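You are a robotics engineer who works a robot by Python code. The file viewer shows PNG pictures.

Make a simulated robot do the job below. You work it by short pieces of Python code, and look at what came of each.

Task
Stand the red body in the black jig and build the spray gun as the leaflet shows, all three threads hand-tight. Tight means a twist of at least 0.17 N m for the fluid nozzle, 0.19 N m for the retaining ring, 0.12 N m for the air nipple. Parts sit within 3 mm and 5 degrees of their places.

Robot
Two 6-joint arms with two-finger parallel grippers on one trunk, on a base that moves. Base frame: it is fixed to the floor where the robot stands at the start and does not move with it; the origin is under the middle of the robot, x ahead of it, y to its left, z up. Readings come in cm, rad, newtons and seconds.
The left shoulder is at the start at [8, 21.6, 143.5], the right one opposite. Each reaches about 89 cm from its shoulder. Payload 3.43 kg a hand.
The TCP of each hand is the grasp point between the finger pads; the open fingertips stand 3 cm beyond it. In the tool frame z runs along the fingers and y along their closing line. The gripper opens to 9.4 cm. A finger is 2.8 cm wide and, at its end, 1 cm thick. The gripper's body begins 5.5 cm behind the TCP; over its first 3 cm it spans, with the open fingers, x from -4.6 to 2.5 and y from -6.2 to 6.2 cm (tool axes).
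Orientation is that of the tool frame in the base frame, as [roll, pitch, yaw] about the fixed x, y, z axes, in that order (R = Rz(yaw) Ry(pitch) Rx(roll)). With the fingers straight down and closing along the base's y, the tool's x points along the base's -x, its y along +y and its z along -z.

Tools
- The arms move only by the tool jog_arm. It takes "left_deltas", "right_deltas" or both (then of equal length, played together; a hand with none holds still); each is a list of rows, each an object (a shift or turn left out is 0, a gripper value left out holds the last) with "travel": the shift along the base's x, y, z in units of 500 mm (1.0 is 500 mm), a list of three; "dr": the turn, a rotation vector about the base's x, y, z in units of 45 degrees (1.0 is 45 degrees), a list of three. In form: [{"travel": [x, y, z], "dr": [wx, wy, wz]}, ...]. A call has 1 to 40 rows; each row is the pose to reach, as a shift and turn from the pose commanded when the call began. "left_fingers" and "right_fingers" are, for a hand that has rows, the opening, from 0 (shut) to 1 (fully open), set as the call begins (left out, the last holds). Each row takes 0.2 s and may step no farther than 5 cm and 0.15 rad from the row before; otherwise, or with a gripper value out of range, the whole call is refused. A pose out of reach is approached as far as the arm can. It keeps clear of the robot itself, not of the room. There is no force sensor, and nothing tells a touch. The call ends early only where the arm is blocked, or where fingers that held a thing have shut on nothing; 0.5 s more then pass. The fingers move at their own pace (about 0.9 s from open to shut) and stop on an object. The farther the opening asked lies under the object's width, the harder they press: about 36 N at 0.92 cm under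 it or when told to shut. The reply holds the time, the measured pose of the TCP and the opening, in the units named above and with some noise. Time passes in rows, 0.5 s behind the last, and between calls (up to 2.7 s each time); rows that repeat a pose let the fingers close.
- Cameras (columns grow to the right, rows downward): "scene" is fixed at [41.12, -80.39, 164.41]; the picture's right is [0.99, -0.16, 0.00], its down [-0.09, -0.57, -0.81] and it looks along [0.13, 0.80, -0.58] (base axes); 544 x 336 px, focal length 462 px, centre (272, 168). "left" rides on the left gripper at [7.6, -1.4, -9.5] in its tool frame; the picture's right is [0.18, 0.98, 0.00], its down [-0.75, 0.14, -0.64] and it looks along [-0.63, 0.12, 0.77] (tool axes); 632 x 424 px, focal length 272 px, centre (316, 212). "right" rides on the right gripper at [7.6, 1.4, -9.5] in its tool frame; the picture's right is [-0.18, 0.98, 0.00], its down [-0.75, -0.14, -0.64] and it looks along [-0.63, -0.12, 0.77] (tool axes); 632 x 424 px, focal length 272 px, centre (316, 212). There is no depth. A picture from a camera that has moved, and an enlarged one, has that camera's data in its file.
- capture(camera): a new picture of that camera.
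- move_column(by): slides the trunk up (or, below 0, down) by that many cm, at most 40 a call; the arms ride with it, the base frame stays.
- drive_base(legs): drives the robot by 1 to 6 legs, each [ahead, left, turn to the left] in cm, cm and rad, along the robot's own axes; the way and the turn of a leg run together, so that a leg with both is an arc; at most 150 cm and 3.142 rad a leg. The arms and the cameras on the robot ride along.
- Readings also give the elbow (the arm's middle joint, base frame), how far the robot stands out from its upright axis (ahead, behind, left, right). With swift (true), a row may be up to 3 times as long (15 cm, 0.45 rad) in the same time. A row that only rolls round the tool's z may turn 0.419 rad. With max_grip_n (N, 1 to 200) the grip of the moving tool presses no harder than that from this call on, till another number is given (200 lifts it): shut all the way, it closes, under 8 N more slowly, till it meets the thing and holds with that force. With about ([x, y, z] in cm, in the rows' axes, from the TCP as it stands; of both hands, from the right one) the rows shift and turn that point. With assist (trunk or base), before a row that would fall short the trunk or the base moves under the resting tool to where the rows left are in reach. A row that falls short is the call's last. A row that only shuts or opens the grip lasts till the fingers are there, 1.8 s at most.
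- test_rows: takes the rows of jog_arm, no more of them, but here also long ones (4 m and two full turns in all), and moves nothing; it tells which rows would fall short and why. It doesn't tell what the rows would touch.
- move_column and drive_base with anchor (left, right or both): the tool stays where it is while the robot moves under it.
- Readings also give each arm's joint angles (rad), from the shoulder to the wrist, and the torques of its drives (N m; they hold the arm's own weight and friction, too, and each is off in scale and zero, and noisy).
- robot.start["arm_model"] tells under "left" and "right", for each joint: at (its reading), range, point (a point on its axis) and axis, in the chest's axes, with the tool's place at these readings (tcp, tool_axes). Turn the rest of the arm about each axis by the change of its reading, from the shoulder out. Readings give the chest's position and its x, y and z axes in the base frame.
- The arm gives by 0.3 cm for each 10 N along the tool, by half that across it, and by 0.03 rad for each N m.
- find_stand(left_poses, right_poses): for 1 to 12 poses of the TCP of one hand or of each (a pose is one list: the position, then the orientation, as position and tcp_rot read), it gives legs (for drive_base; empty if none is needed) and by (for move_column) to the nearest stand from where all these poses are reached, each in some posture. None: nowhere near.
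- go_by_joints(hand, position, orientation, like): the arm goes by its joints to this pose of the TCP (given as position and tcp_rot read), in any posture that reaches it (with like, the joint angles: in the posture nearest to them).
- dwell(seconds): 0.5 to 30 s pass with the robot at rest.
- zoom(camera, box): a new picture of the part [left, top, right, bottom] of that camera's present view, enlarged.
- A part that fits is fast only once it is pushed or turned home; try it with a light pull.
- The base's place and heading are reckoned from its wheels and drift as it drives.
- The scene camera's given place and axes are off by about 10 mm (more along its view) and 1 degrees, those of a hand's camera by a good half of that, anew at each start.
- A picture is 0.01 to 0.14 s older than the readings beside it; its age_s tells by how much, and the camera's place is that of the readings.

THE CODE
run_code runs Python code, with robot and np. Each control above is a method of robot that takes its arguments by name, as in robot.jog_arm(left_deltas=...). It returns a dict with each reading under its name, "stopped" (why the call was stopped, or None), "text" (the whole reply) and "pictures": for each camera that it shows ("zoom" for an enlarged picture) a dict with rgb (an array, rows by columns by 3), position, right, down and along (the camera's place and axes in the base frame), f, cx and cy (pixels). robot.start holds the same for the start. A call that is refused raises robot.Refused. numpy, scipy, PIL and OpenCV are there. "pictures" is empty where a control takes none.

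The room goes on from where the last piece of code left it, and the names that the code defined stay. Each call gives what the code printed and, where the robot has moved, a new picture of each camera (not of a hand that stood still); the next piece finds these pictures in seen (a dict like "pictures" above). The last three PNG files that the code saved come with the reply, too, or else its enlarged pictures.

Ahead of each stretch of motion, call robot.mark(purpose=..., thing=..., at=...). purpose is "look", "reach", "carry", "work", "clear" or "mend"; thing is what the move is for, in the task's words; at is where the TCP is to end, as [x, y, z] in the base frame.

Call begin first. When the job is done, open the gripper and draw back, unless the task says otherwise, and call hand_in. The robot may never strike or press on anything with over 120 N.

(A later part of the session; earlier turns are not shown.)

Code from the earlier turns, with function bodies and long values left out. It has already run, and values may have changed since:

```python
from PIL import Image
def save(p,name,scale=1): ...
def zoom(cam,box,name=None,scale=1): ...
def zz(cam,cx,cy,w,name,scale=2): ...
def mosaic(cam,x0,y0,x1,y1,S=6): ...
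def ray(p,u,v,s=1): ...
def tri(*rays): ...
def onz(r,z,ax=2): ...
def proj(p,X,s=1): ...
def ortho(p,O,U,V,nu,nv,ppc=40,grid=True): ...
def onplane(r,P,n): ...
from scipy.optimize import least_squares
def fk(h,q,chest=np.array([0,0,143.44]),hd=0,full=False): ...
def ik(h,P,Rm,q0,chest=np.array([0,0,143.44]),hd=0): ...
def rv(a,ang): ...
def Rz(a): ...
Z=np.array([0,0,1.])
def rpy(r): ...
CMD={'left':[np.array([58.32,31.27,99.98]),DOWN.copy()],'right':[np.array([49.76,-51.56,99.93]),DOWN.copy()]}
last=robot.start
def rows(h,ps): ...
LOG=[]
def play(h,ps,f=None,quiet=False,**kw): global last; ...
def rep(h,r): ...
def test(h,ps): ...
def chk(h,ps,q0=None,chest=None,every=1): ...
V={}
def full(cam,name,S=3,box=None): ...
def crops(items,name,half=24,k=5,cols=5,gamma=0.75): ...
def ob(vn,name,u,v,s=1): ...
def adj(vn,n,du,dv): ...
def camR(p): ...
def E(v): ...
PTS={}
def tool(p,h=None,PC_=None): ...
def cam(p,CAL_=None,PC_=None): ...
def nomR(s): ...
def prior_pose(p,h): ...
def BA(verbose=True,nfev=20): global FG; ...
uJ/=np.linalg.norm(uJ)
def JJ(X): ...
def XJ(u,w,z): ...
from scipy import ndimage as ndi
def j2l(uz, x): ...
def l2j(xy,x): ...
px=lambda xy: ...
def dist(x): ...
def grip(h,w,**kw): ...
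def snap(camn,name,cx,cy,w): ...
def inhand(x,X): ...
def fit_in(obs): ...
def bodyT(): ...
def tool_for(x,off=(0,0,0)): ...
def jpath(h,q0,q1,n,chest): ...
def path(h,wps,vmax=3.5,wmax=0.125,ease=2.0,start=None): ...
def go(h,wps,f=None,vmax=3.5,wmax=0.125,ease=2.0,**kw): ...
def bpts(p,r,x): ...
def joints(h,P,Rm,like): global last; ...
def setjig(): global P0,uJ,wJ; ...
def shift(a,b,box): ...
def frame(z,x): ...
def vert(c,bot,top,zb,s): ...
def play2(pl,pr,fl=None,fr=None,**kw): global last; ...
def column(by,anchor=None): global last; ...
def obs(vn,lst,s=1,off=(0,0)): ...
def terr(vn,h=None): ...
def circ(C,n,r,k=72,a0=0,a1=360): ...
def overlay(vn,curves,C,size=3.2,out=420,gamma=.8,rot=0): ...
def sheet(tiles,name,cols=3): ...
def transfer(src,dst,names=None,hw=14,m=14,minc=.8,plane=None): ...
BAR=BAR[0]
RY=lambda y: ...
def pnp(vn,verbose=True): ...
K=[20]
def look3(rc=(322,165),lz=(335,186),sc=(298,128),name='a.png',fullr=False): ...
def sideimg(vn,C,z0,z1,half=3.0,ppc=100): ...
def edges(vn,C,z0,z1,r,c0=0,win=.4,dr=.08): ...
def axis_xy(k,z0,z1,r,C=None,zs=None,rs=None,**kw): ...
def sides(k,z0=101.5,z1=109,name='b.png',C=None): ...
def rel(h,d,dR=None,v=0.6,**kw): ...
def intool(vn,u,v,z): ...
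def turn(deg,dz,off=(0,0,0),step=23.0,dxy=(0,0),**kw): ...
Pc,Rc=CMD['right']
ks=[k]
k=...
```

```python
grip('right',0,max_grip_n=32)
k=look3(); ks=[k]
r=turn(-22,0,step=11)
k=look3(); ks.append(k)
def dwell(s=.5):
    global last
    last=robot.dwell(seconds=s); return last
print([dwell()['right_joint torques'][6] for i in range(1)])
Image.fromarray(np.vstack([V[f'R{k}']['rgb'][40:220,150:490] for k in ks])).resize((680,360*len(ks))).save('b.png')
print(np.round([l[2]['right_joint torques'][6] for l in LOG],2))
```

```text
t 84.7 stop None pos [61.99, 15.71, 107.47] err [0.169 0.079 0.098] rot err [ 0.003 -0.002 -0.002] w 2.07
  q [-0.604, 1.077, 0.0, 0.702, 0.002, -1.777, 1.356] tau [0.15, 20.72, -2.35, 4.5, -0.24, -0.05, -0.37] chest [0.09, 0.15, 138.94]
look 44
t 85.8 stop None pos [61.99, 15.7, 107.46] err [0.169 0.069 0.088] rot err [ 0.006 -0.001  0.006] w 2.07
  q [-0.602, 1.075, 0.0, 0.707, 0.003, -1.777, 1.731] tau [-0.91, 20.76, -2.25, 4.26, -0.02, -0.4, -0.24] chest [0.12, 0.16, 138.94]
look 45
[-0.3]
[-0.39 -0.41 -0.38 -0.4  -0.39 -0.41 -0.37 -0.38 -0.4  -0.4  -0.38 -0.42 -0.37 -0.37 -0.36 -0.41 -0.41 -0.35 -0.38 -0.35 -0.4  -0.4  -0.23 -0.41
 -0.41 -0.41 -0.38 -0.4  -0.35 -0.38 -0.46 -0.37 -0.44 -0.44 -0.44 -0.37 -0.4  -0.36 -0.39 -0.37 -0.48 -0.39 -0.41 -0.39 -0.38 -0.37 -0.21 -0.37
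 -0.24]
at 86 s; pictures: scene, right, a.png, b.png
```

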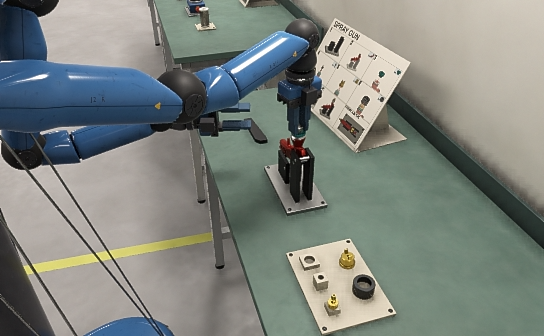

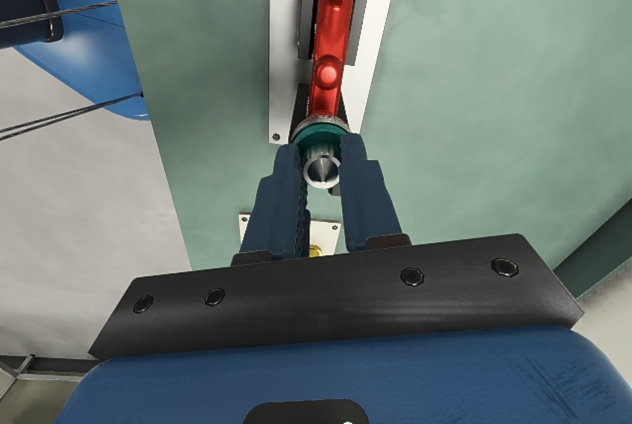

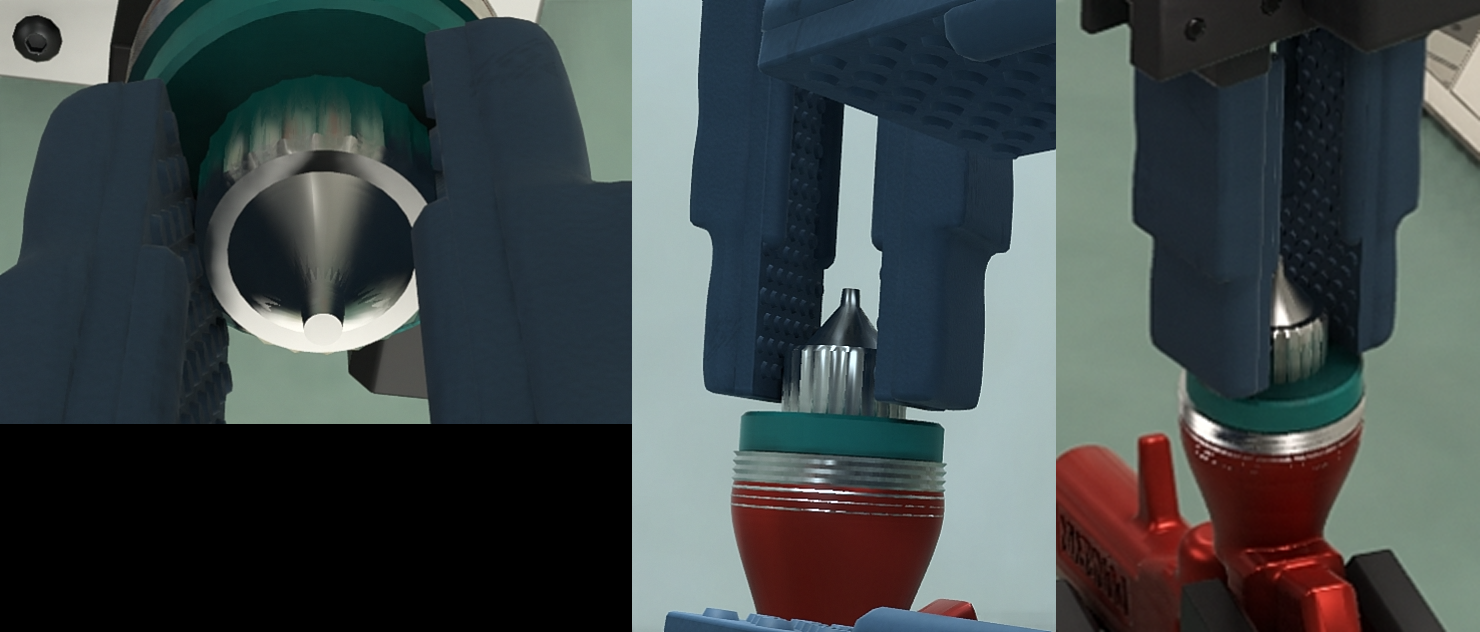

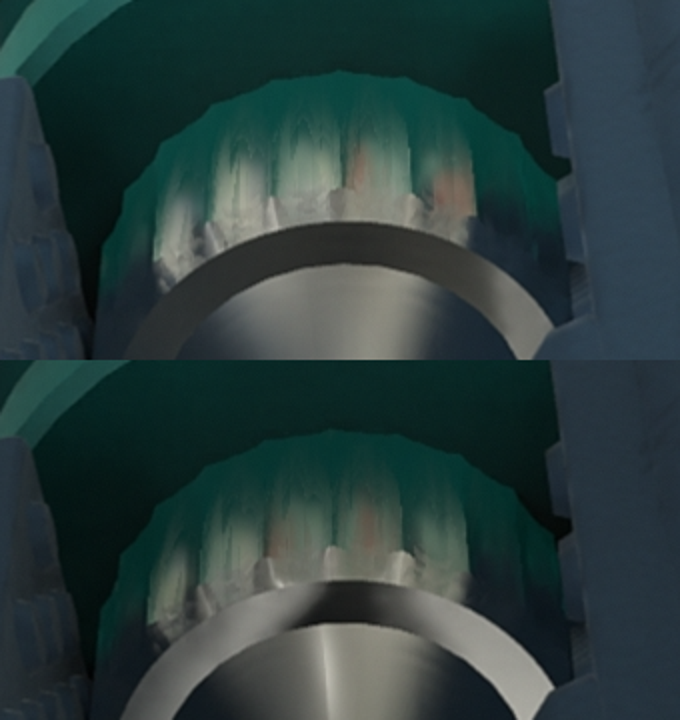

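```python
ks=[K[0]]
for i in range(2):
    r=turn(-7,0,f=0,max_grip_n=200)
    k=look3(); ks.append(k)
    if r['right_joint torques'][6]+0.39>0.26: break
Image.fromarray(np.vstack([np.hstack([V[f'R{k}']['rgb'][40:220,150:490],np.rot90(V[f'L{k}']['rgb'])[300:480,90:330]]) for k in ks])).resize((1160,360*len(ks))).save('b.png')
```

```text
t 87.2 stop None pos [62.09, 15.65, 107.41] err [0.269 0.019 0.038] rot err [ 0.004 -0.003  0.006] w 2.05
  q [-0.602, 1.073, 0.0, 0.71, 0.003, -1.778, 1.852] tau [-0.61, 20.72, -2.28, 4.24, -0.02, -0.48, -0.06] chest [0.13, 0.17, 138.94]
look 46
at 87 s; pictures: scene, right, a.png, b.png
```

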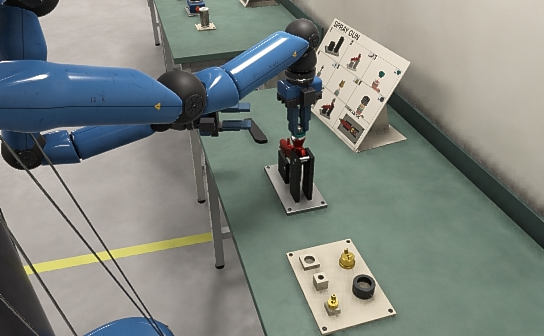

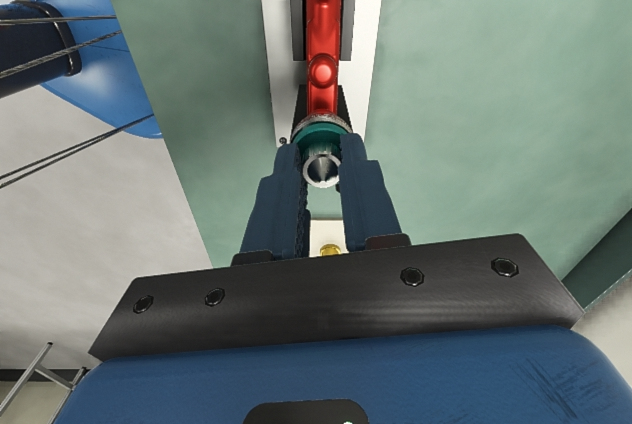

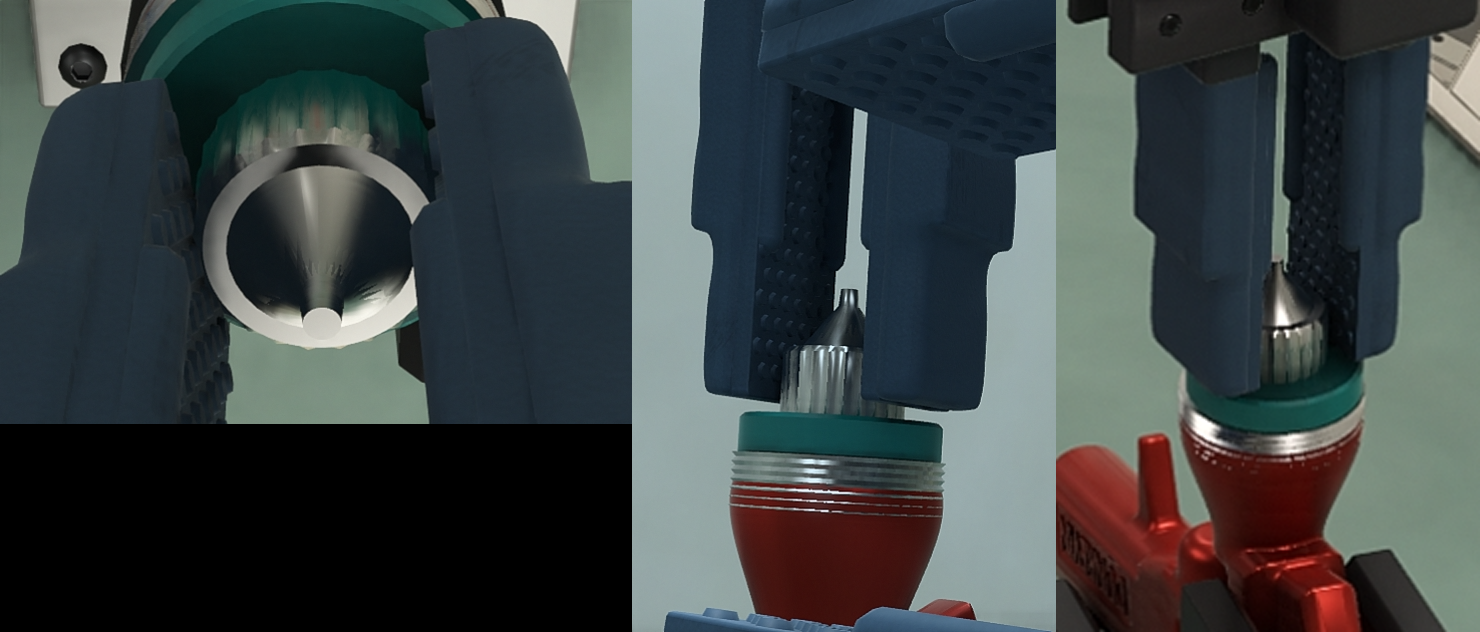

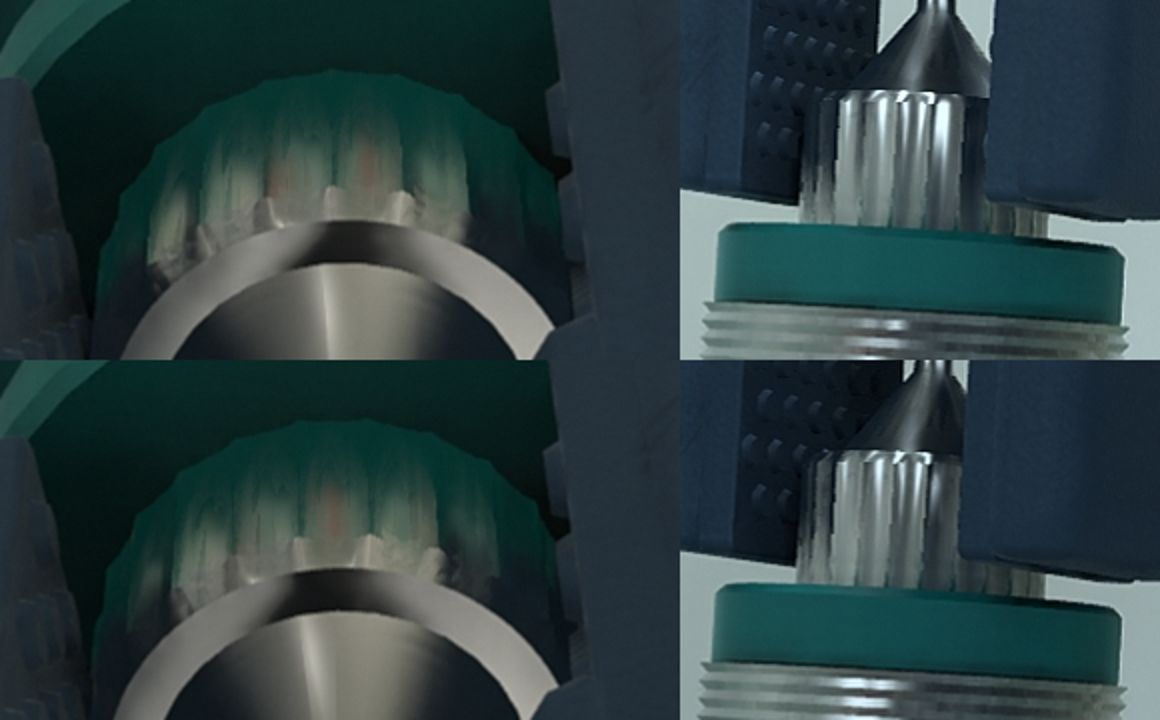

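```python
h1=tri(ray(cam('R30f'),500,573),ray(cam('R4'),443,582),ray(cam('S17'),973,263,2)); h2=tri(ray(cam('R30f'),517,659),ray(cam('R4'),546,667),ray(cam('S17'),923,177,2))
print(h1,h2); d=h2[0]-h1[0]; print('horn heading',np.degrees(np.arctan2(d[1],d[0])),'jig',np.degrees(np.arctan2(uJ[1],uJ[0])))
Pc,Rc=CMD['right']; PN_CMD=Pc.copy()
Cp=PTS['cap']; Pcap=np.array([Cp[0],Cp[1],90.0])+[0.02,0.1,0]
yaw0=np.degrees(np.arctan2(-Rc[1,0],-Rc[0,0])); print(yaw0)
ps=path('right',[(Pc+3.8*Z,Rc,1.8),([66,4,110],RY(yaw0-5)),([67.5,-7,100],RY(-78)),(Pcap+4.5*Z,RY(-82)),(Pcap,RY(-82),1.6)]); chk('right',ps,every=3); test('right',ps)
```

```text
(array([ 68.056, -12.825,  89.237]), [0.014, 0.03, 0.02]) (array([ 67.794, -10.574,  89.137]), [0.016, 0.041, 0.044])
horn heading 96.62401784567895 jig 97.90018049661334
-71.99999999999996
0 [ 61.821  15.631 107.842] [-0.6   1.06  0.    0.74  0.   -1.8   1.86] 0.0 elb [ 35.7  -2.4 124.6] wr [ 61.8  15.6 128.3]
3 [ 62.826  12.835 110.869] [-0.56  1.06  0.    0.85  0.   -1.91  1.84] 0.0 elb [ 36.4  -3.7 124.3] wr [ 62.8  12.8 131.4]
6 [ 65.964   3.443 109.086] [-0.41  0.97  0.    0.97  0.   -1.94  1.75] 0.0 elb [ 37.5  -8.8 121.6] wr [ 66.    3.4 129.6]
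9 [ 67.132  -4.303 102.452] [-0.28  0.86  0.    0.98  0.   -1.84  1.64] 0.0 elb [ 36.8 -13.1 118.1] wr [ 67.1  -4.3 123. ]
12 [ 67.87  -10.859  95.09 ] [-0.17  0.81  0.    0.85  0.   -1.66  1.59] 0.0 elb [ 36.4 -16.4 116.6] wr [ 67.9 -10.9 115.6]
15 [ 67.943 -11.626  90.418] [-0.16  0.83  0.    0.65  0.   -1.48  1.59] 0.0 elb [ 37.  -16.7 117.3] wr [ 67.9 -11.6 110.9]
16 [ 67.943 -11.626  90.   ] [-0.16  0.84  0.    0.63  0.   -1.47  1.59] 0.0 elb [ 37.1 -16.6 117.5] wr [ 67.9 -11.6 110.5]
every row is in reach
at 87 s; pictures: scene
```

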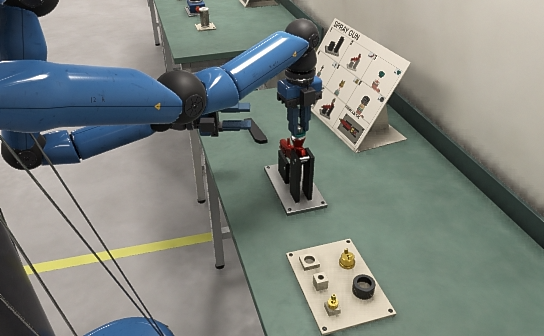

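```python
robot.mark(purpose='clear',thing='fluid nozzle',at=(Pc+3.8*Z).tolist())
grip('right',4.6)
robot.mark(purpose='reach',thing='air cap',at=Pcap.tolist())
r=go('right',[(Pc+3.8*Z,Rc,1.8),([66,4,110],RY(yaw0-5)),([67.5,-7,100],RY(-80)),(Pcap+4.5*Z,RY(-83.4)),(Pcap,RY(-83.4),1.6)])
k=look3(fullr=True); snap('scene','Sn',340,262,90); save(V['Sn'],'c.png',2); sides(k)
full('left',f'L{k}f'); transfer('L16f',f'L{k}f'); pnp(f'L{k}f'); KL1=k
```

```text
t 88.0 stop None pos [61.93, 15.59, 107.45] err [ 0.109 -0.041  0.078] rot err [-0.004 -0.002  0.   ] w 4.54
  q [-0.604, 1.077, 0.0, 0.7, -0.003, -1.778, 1.862] tau [-1.4, 22.6, -2.14, 5.08, 0.09, 0.36, -0.35] chest [-0.04, 0.03, 138.95]
t 92.0 stop None pos [68.09, -11.65, 90.08] err [ 0.147 -0.024  0.08 ] rot err [-0.001 -0.002 -0.002] w 4.54
  q [-0.164, 0.852, 0.0, 0.606, -0.002, -1.456, 1.621] tau [-1.18, 20.39, -2.28, 5.07, 0.09, 0.39, -0.42] chest [-0.05, 0.04, 138.95]
look 47
L47f {'s++': [-0.7, 1.8], 's-+': [-0.4, 1.2], 's--': [-1.8, -0.0], 'pinD': [-1.6, 0.5], 'pinC': [-1.3, 0.1], 'lb+': [-1.1, 1.3], 'tb-': [-1.2, 0.3], 'lb-': [-0.6, 1.0]}
L47f BA [-0.044  0.102  0.067] [-0.09  -0.035  0.06 ] read [-0.06  0.09  0.02]
[-0.2 -0.5 -0.4 -0.   0.8  0.4  0.4  0.3  0.1  0.5  0.2 -0.4  0.3  0.1 -0.3 -0.4]
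at 92 s; pictures: scene, right, a.png, c.png, b.png
```

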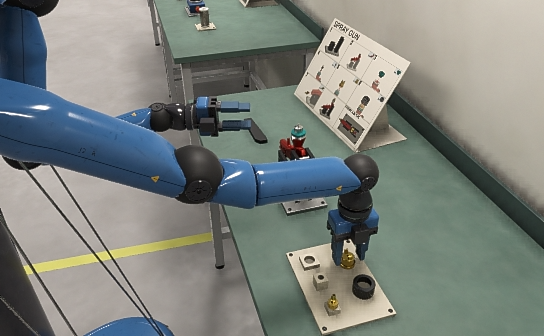

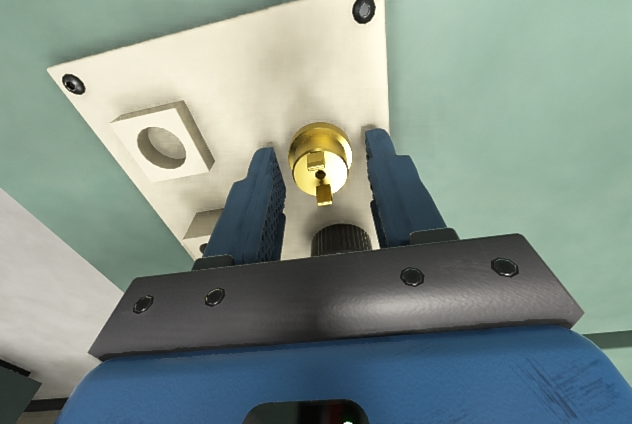

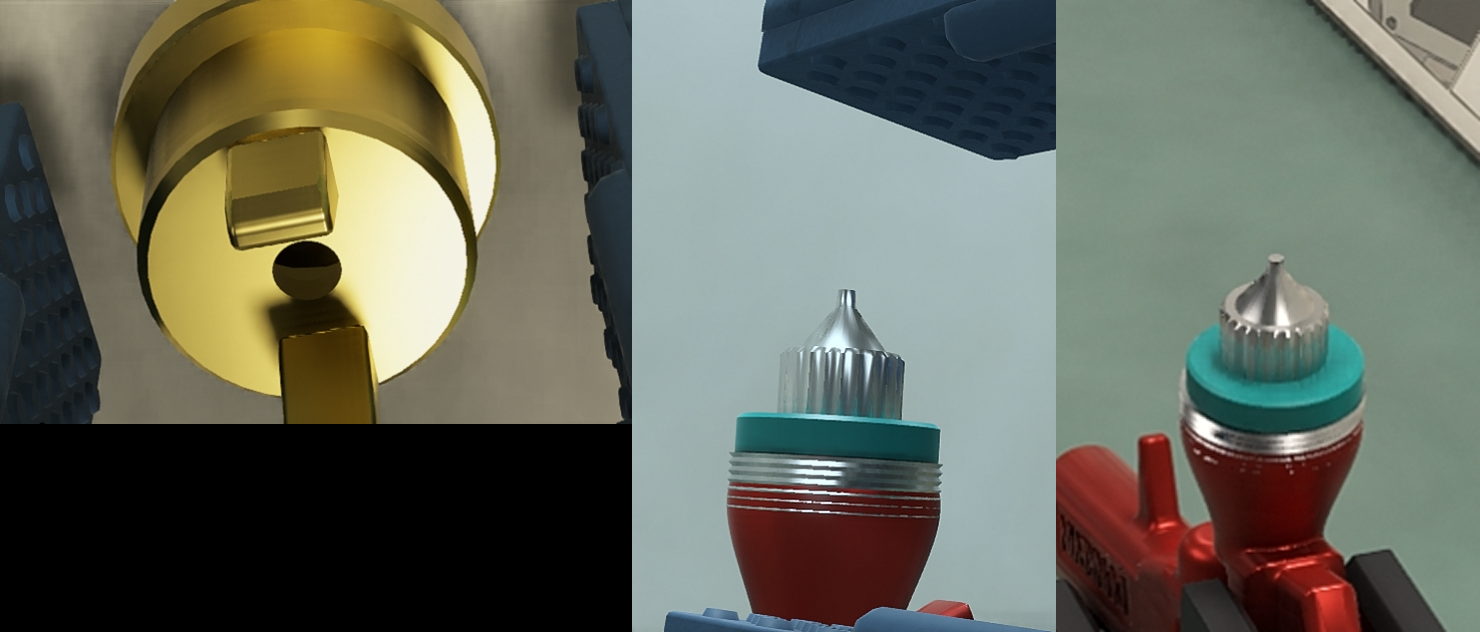

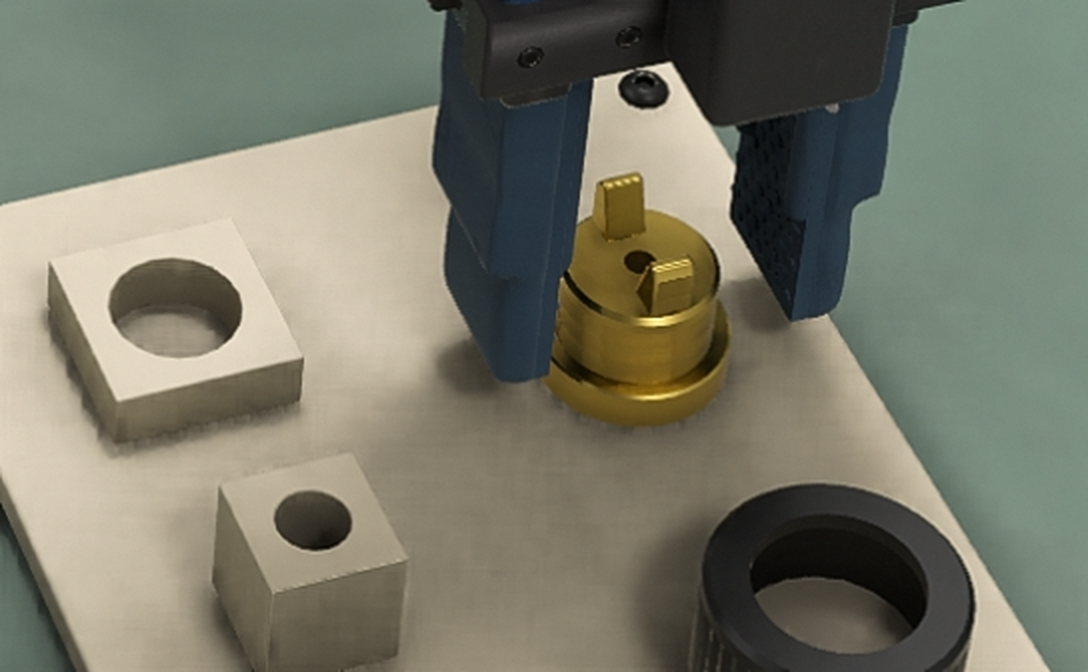

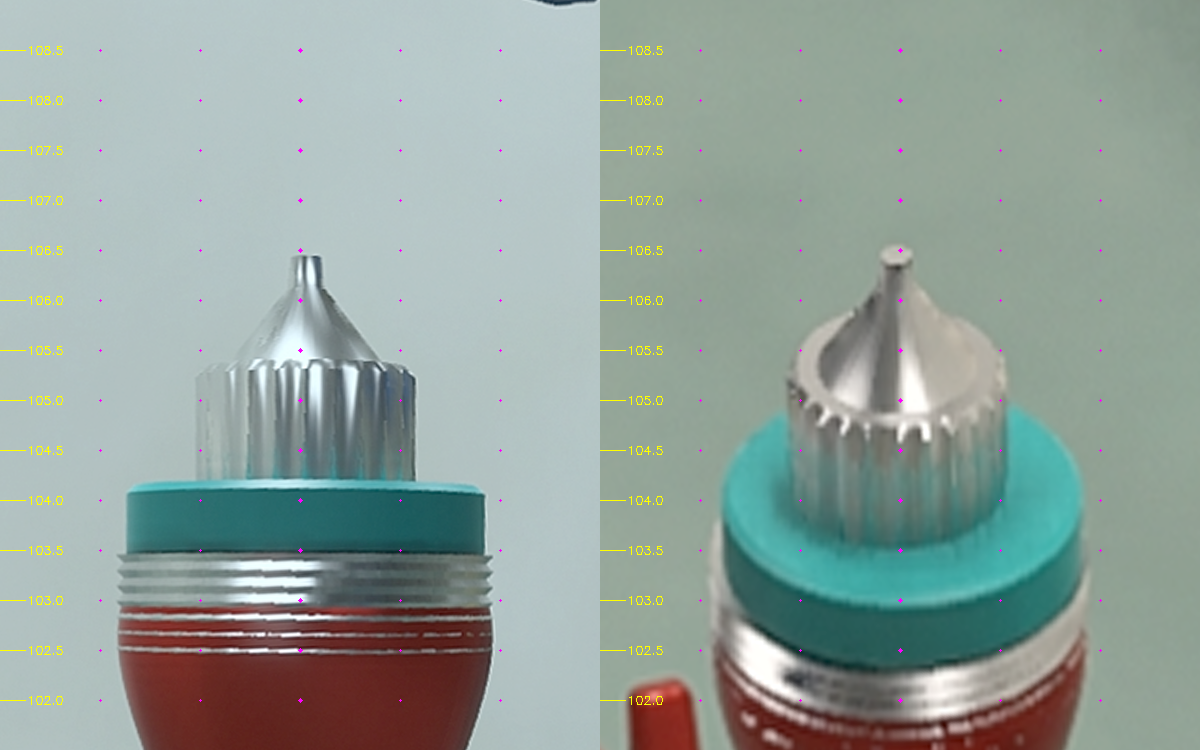

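```python
e=intool(f'R{k}',307,270,1.92); print(e)
Pc,Rc=CMD['right']; Pcap=Pc+Rc@[e[0],e[1],0]
r=play('right',[(Pcap,Rc)]*5,f=0,max_grip_n=22)
snap('right','Rc',322,175,105)
robot.mark(purpose='carry',thing='air cap',at=(BAR+4.9*Z).tolist())
TG=np.array([61.83,15.64,103.5])
ps=path('right',[(Pcap+3*Z,Rc,1.8),([68,-6,102],Rc),([66.5,4,110.2],RY(-82.1)),(TG+[0.4,-2.0,8.8],RY(-82.1)),(TG+8.2*Z,RY(-82.1),1.5),(TG+6.5*Z,RY(-82.1),1.0)])
test('right',ps); print([np.round(JJ(p),1).tolist() for p,_ in ps]); save(V['Rc'],'a.png')
a=intool('Rc',*(0,0),1)
```

```text
[-0.086 -0.134  1.92 ]
t 93.0 stop None pos [67.96, -11.77, 90.13] err [ 0.14  -0.043  0.13 ] rot err [-0.001 -0.002 -0.002] w 2.87
  q [-0.162, 0.84, 0.0, 0.628, -0.002, -1.466, 1.62] tau [-1.6, 19.27, -2.24, 5.46, 0.06, 0.3, -0.38] chest [-0.07, 0.04, 138.95]
every row is in reach
[[-30.5, 4.2, 90.5], [-30.5, 4.2, 91.8], [-29.8, 4.3, 94.0], [-28.2, 4.6, 96.7], [-26.4, 4.9, 99.6], [-24.3, 5.1, 102.2], [-21.8, 5.1, 104.5], [-19.2, 5.1, 106.6], [-16.5, 5.0, 108.7], [-13.6, 4.6, 110.2], [-10.4, 3.8, 111.1], [-7.2, 2.9, 111.7], [-4.7, 2.3, 112.0], [-3.2, 2.1, 111.7], [-2.6, 2.0, 110.9], [-2.6, 2.0, 110.3], [-2.6, 2.0, 110.0]]
at 93 s; pictures: scene, right, a.png
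```

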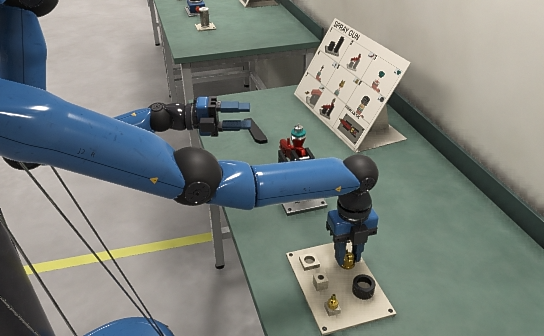

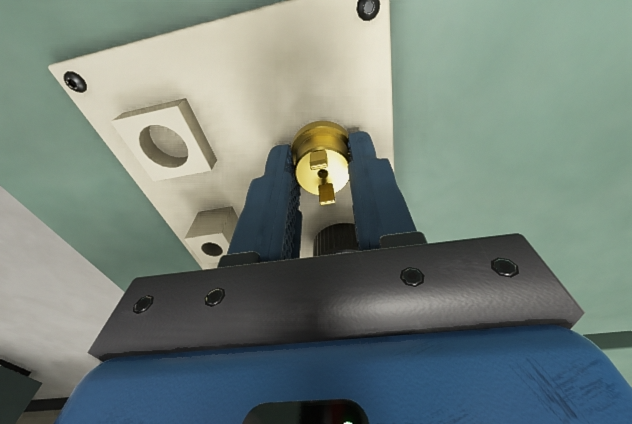

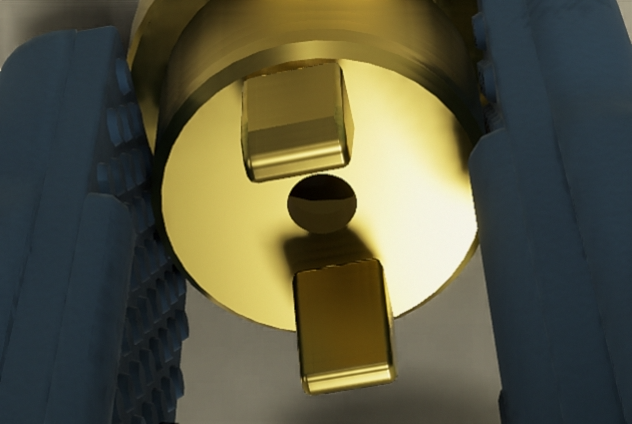

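```python
a=intool('Rc',298,168,0.95); b=intool('Rc',349,385,0.95); print(a,b,np.degrees(np.arctan2((a-b)[1],(a-b)[0])))
r=play('right',ps)
k=look3(rc=(322,175),fullr=True); sides(k,102,109.5)
db=axis_xy(k,103.6,104.1,1.78,zs=(103.7,104.0),win=.2); dp=axis_xy(k,105.9,106.3,1.8,zs=(105.9,106.3)); print(dp-db)
```

```text
[ 0.903 -0.038  0.95 ] [-1.249  0.017  0.95 ] -1.441520486596426
t 96.8 stop None pos [62.07, 15.65, 110.07] err [0.24 0.01 0.07] rot err [ 0.004 -0.    -0.003] w 2.86
  q [-0.602, 1.093, 0.0, 0.75, 0.002, -1.84, 2.037] tau [-1.08, 22.31, -2.36, 5.82, 0.13, 0.3, -0.43] chest [-0.03, 0.05, 138.95]
look 48
  L 0.060 r 1.790  S 0.015 r 1.795 -> [-0.002 -0.078]
  L 0.110 r 1.790  S -0.245 r 1.875 -> [-0.237  0.064]
[-0.234  0.142  0.   ]
at 97 s; pictures: scene, right, a.png, b.png
```

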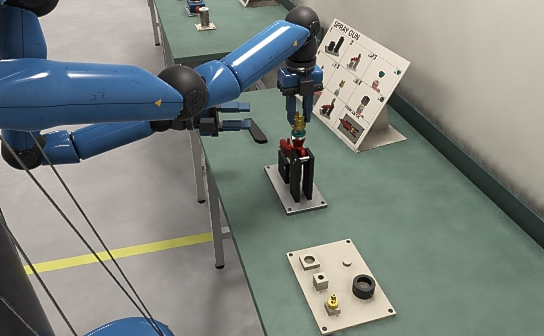

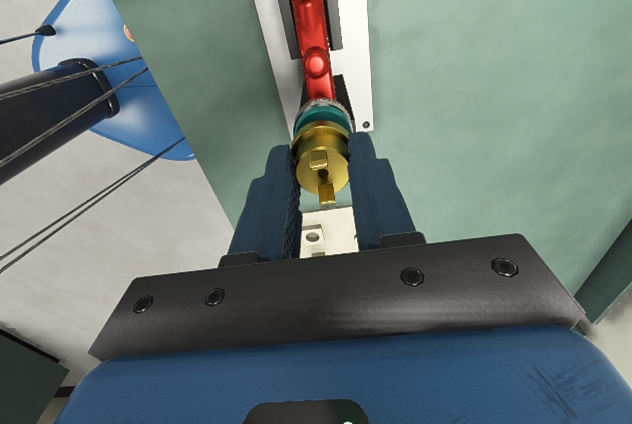

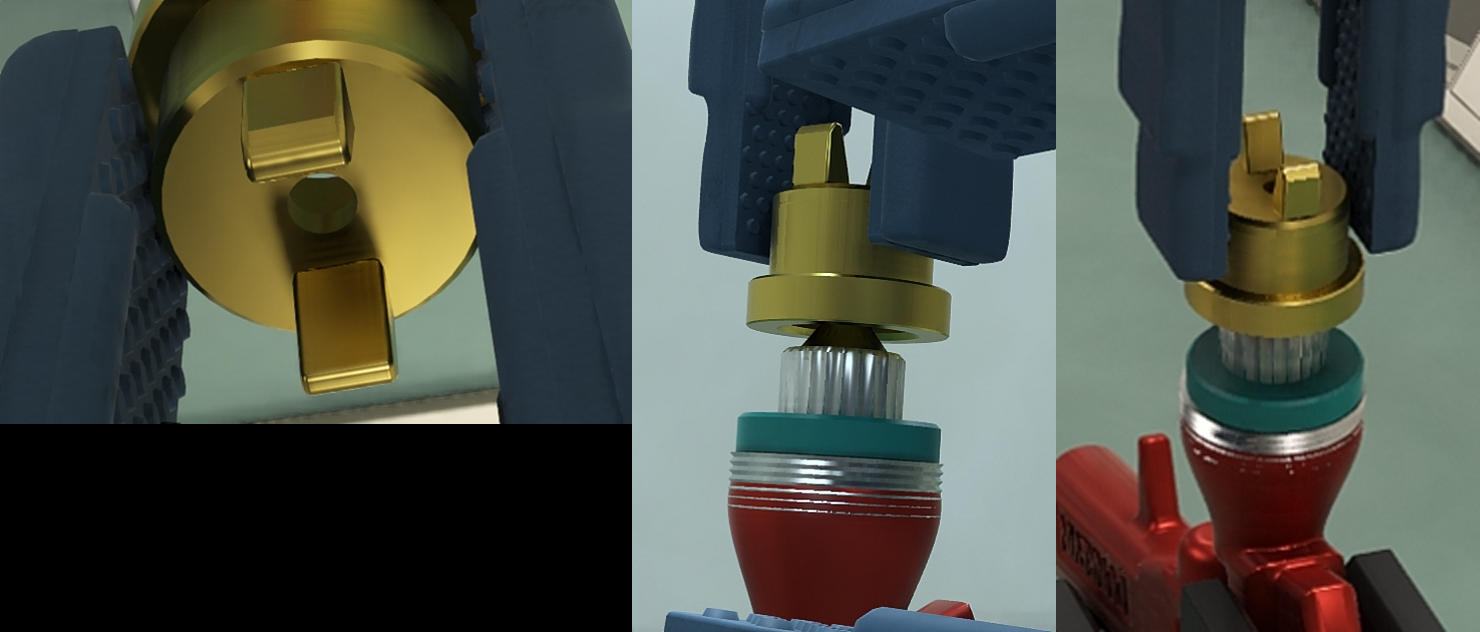

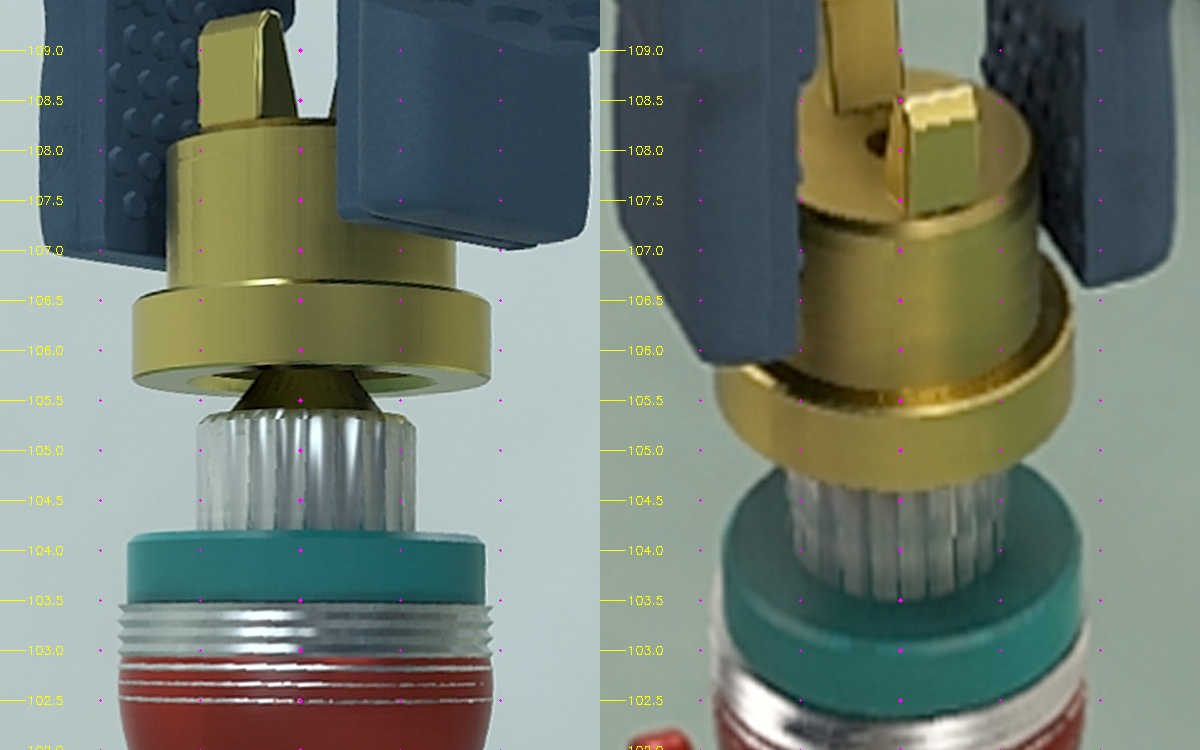

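```python
Pc,Rc=CMD['right']; Pi=Pc+[0.035,0.03,0]; Ri=RY(-83.3)
r=play('right',[(Pi-z*Z,Ri) for z in (0.15,0.5,0.9,1.25,1.55,1.8,2.0)])
k=look3(rc=(322,175)); sides(k,102,109.5)
db=edges(f'L{k}',BAR,102.3,102.5,1.84,win=.15); dp=edges(f'L{k}',BAR,104.3,104.8,1.79); print(db,dp)
```

```text
t 98.5 stop None pos [62.05, 15.69, 108.5] err [0.185 0.02  0.5  ] rot err [ 0.003 -0.005  0.001] w 2.86
  q [-0.604, 1.084, 0.0, 0.717, -0.002, -1.796, 2.056] tau [-1.64, 19.35, -2.22, 3.76, 0.24, 0.36, -0.4] chest [-0.03, 0.01, 139.0]
look 49
(np.float64(0.030000000000000165), np.float64(1.8599999999999979), array([-0.663, -0.748,  0.   ])) (np.float64(0.0750000000000004), np.float64(1.7949999999999982), array([-0.663, -0.748,  0.   ]))
at 98 s; pictures: scene, right, a.png, b.png
```

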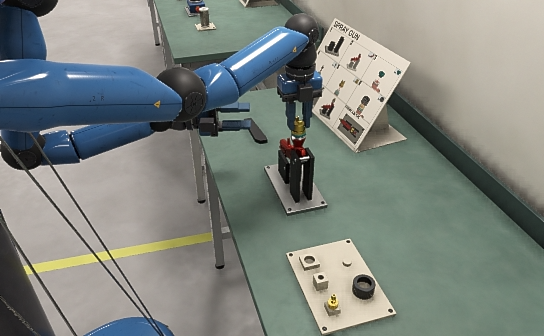

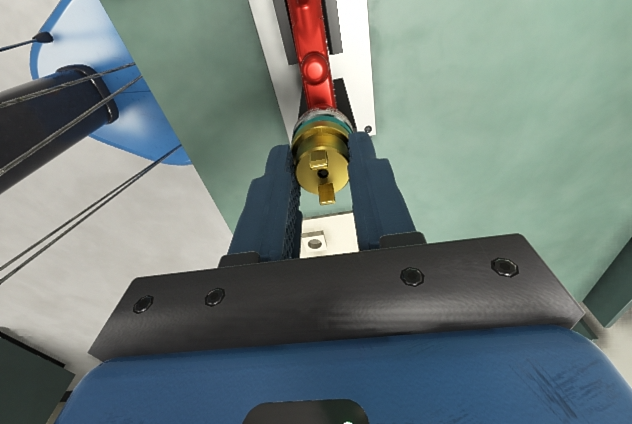

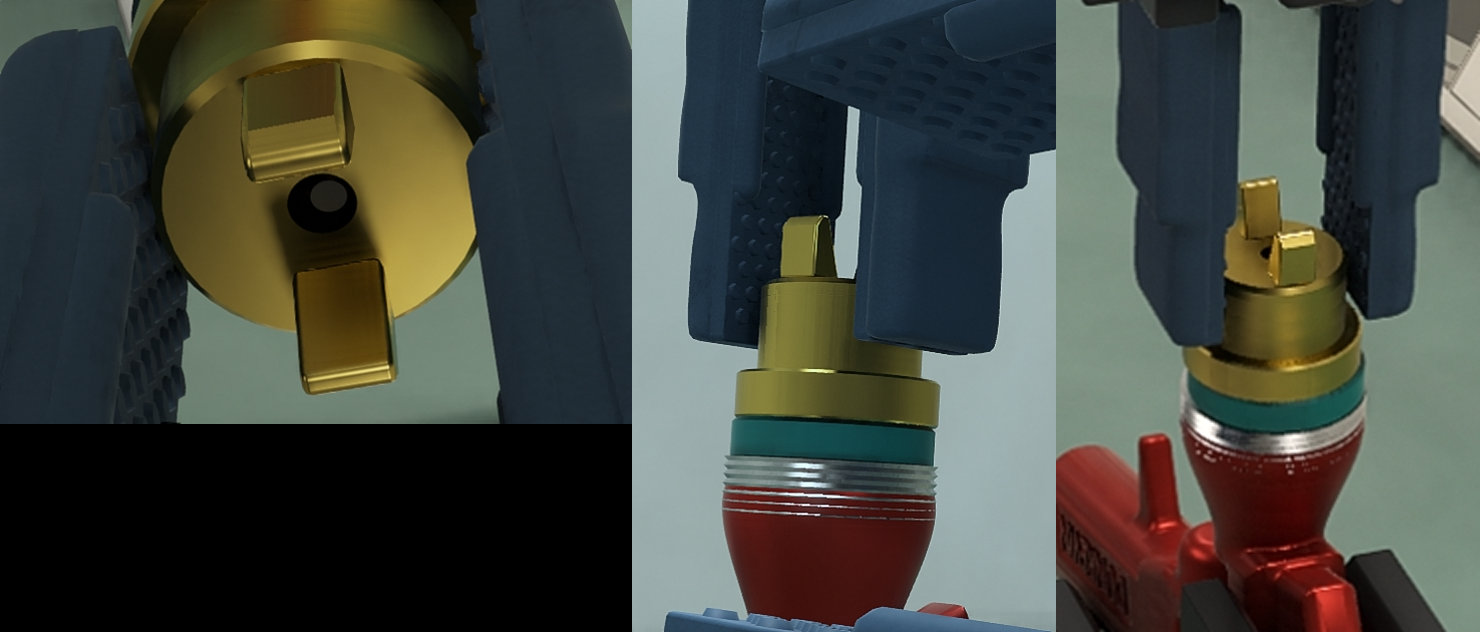

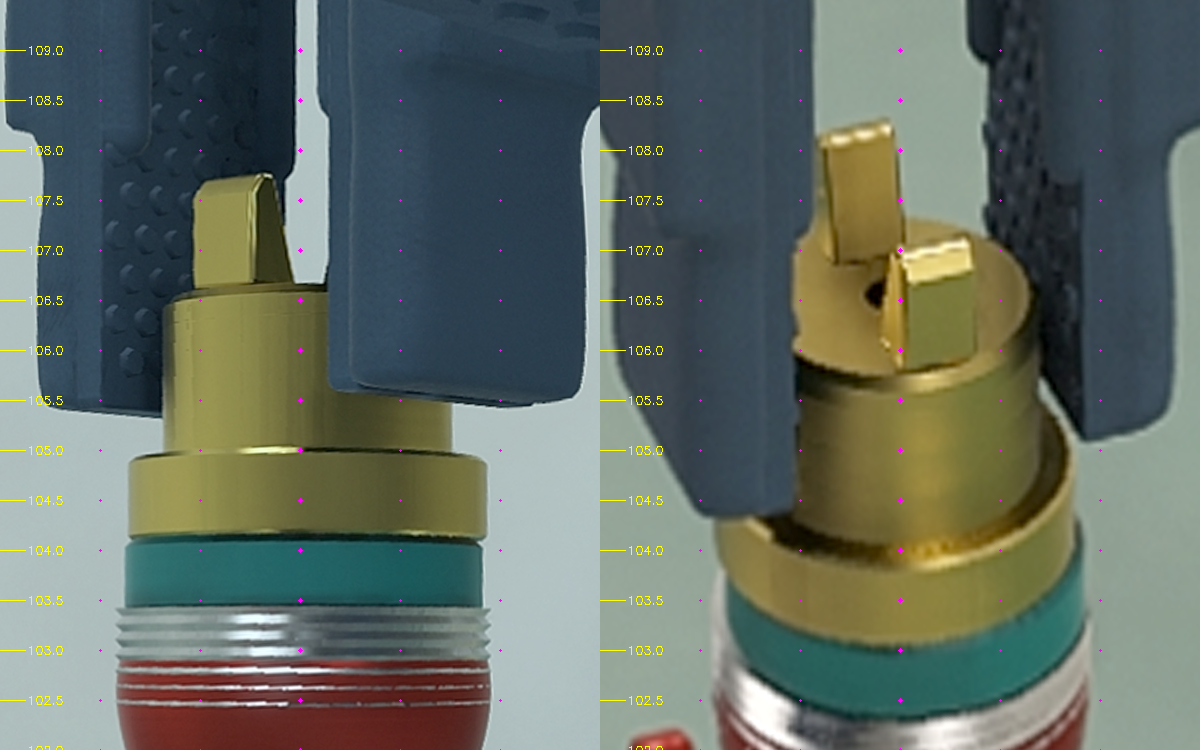

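```python
RG=tri(ray(cam('S15'),746,1094),ray(cam('R2'),572.5,240.5),ray(cam('R3'),395,374)); print(RG); RG=RG[0]
def gradimg(vn):
    p=V[vn]
    if 'g' not in p:
        im=np.sqrt(p['rgb'].astype(np.float32)); p['g']=(ndi.gaussian_filter(im,(.8,.8,0),order=(0,1,0)),ndi.gaussian_filter(im,(.8,.8,0),order=(1,0,0)))
    return p['g']
def fitcirc(vns,C,r,n=Z,sr=(5,3,2),fixr=False,fixz=False,fitn=False,k=90):
    x=np.r_[C,r,0,0].astype(float); n=np.array(n,float); e1=np.cross(n,[1,0,0]); e1/=np.linalg.norm(e1); e2=np.cross(n,e1); x00=x.copy()
    cs={v:cam(v) for v in vns}; cv=lambda x: circ(x[:3],n+x[4]*e1+x[5]*e2,x[3],k)
    for s_ in sr:
        D={}
        for v in vns:
            uv=proj(cs[v],cv(x)); t=np.roll(uv,-1,0)-np.roll(uv,1,0); nn=np.c_[t[:,1],-t[:,0]]; nn/=np.linalg.norm(nn,axis=1)[:,None]
            ts=np.arange(-s_,s_+.01,.2); q=uv[:,None]+ts[None,:,None]*nn[:,None]-.5; gx,gy=gradimg(v)
            g=sum((ndi.map_coordinates(gx[...,c],[q[...,1],q[...,0]],order=1)*nn[:,:1]+ndi.map_coordinates(gy[...,c],[q[...,1],q[...,0]],order=1)*nn[:,1:])**2 for c in range(3))**.5
            j=g.argmax(1); ok=(j>0)&(j<len(ts)-1)&(g.max(1)>.12); D[v]=(uv+ts[j][:,None]*nn,nn,ok)
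        f=lambda x: np.r_[np.concatenate([((proj(cs[v],cv(x))-D[v][0])*D[v][1]).sum(1)[D[v][2]] for v in vns]),(x-x00)/[5,5,1e-4 if fixz else 5,1e-4 if fixr else 1,1 if fitn else 1e-5,1 if fitn else 1e-5]]
        s=least_squares(f,x,loss='soft_l1',f_scale=.5); x=s.x
    print('circle',x[:3],'r %.3f'%x[3],'tilt',np.degrees(x[4:]),'med res %.2f'%np.median(np.abs(s.fun)),[int(D[v][2].sum()) for v in vns]); return x
x=fitcirc(['S15','R2','R3','R30f'],RG,1.52,sr=(8,5,3,2)); RG=x[:3]
sheet([overlay(v,[circ(RG,Z,x[3]),circ(RG,Z,2.22),circ(RG*[1,1,0]+85.83*Z,Z,2.36)],RG-Z,3.6) for v in ['S15','R2','R3','R30f']],'a.png',2)
Pc,Rc=CMD['right']
robot.mark(purpose='clear',thing='air cap',at=(Pc+4*Z).tolist())
r=play('right',[(Pc+[0.07,0,0.42],Rc)]*2,f=5.0)
k=look3(rc=(322,175),name='c.png')
```

```text
(array([ 68.951, -19.677,  88.456]), [0.073, 0.047, 0.027])
circle [ 69.051 -19.667  88.441] r 1.507 tilt [0. 0.] med res 0.36 [90, 78, 85, 79]
t 99.4 stop None pos [62.0, 15.49, 108.48] err [ 0.065 -0.18   0.06 ] rot err [0.003 0.003 0.002] w 4.95
  q [-0.602, 1.082, 0.0, 0.723, 0.005, -1.805, 2.056] tau [-1.14, 22.63, -2.34, 5.06, 0.1, 0.34, -0.42] chest [-0.01, 0.04, 138.93]
look 50
at 99 s; pictures: scene, right, a.png, c.png
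```

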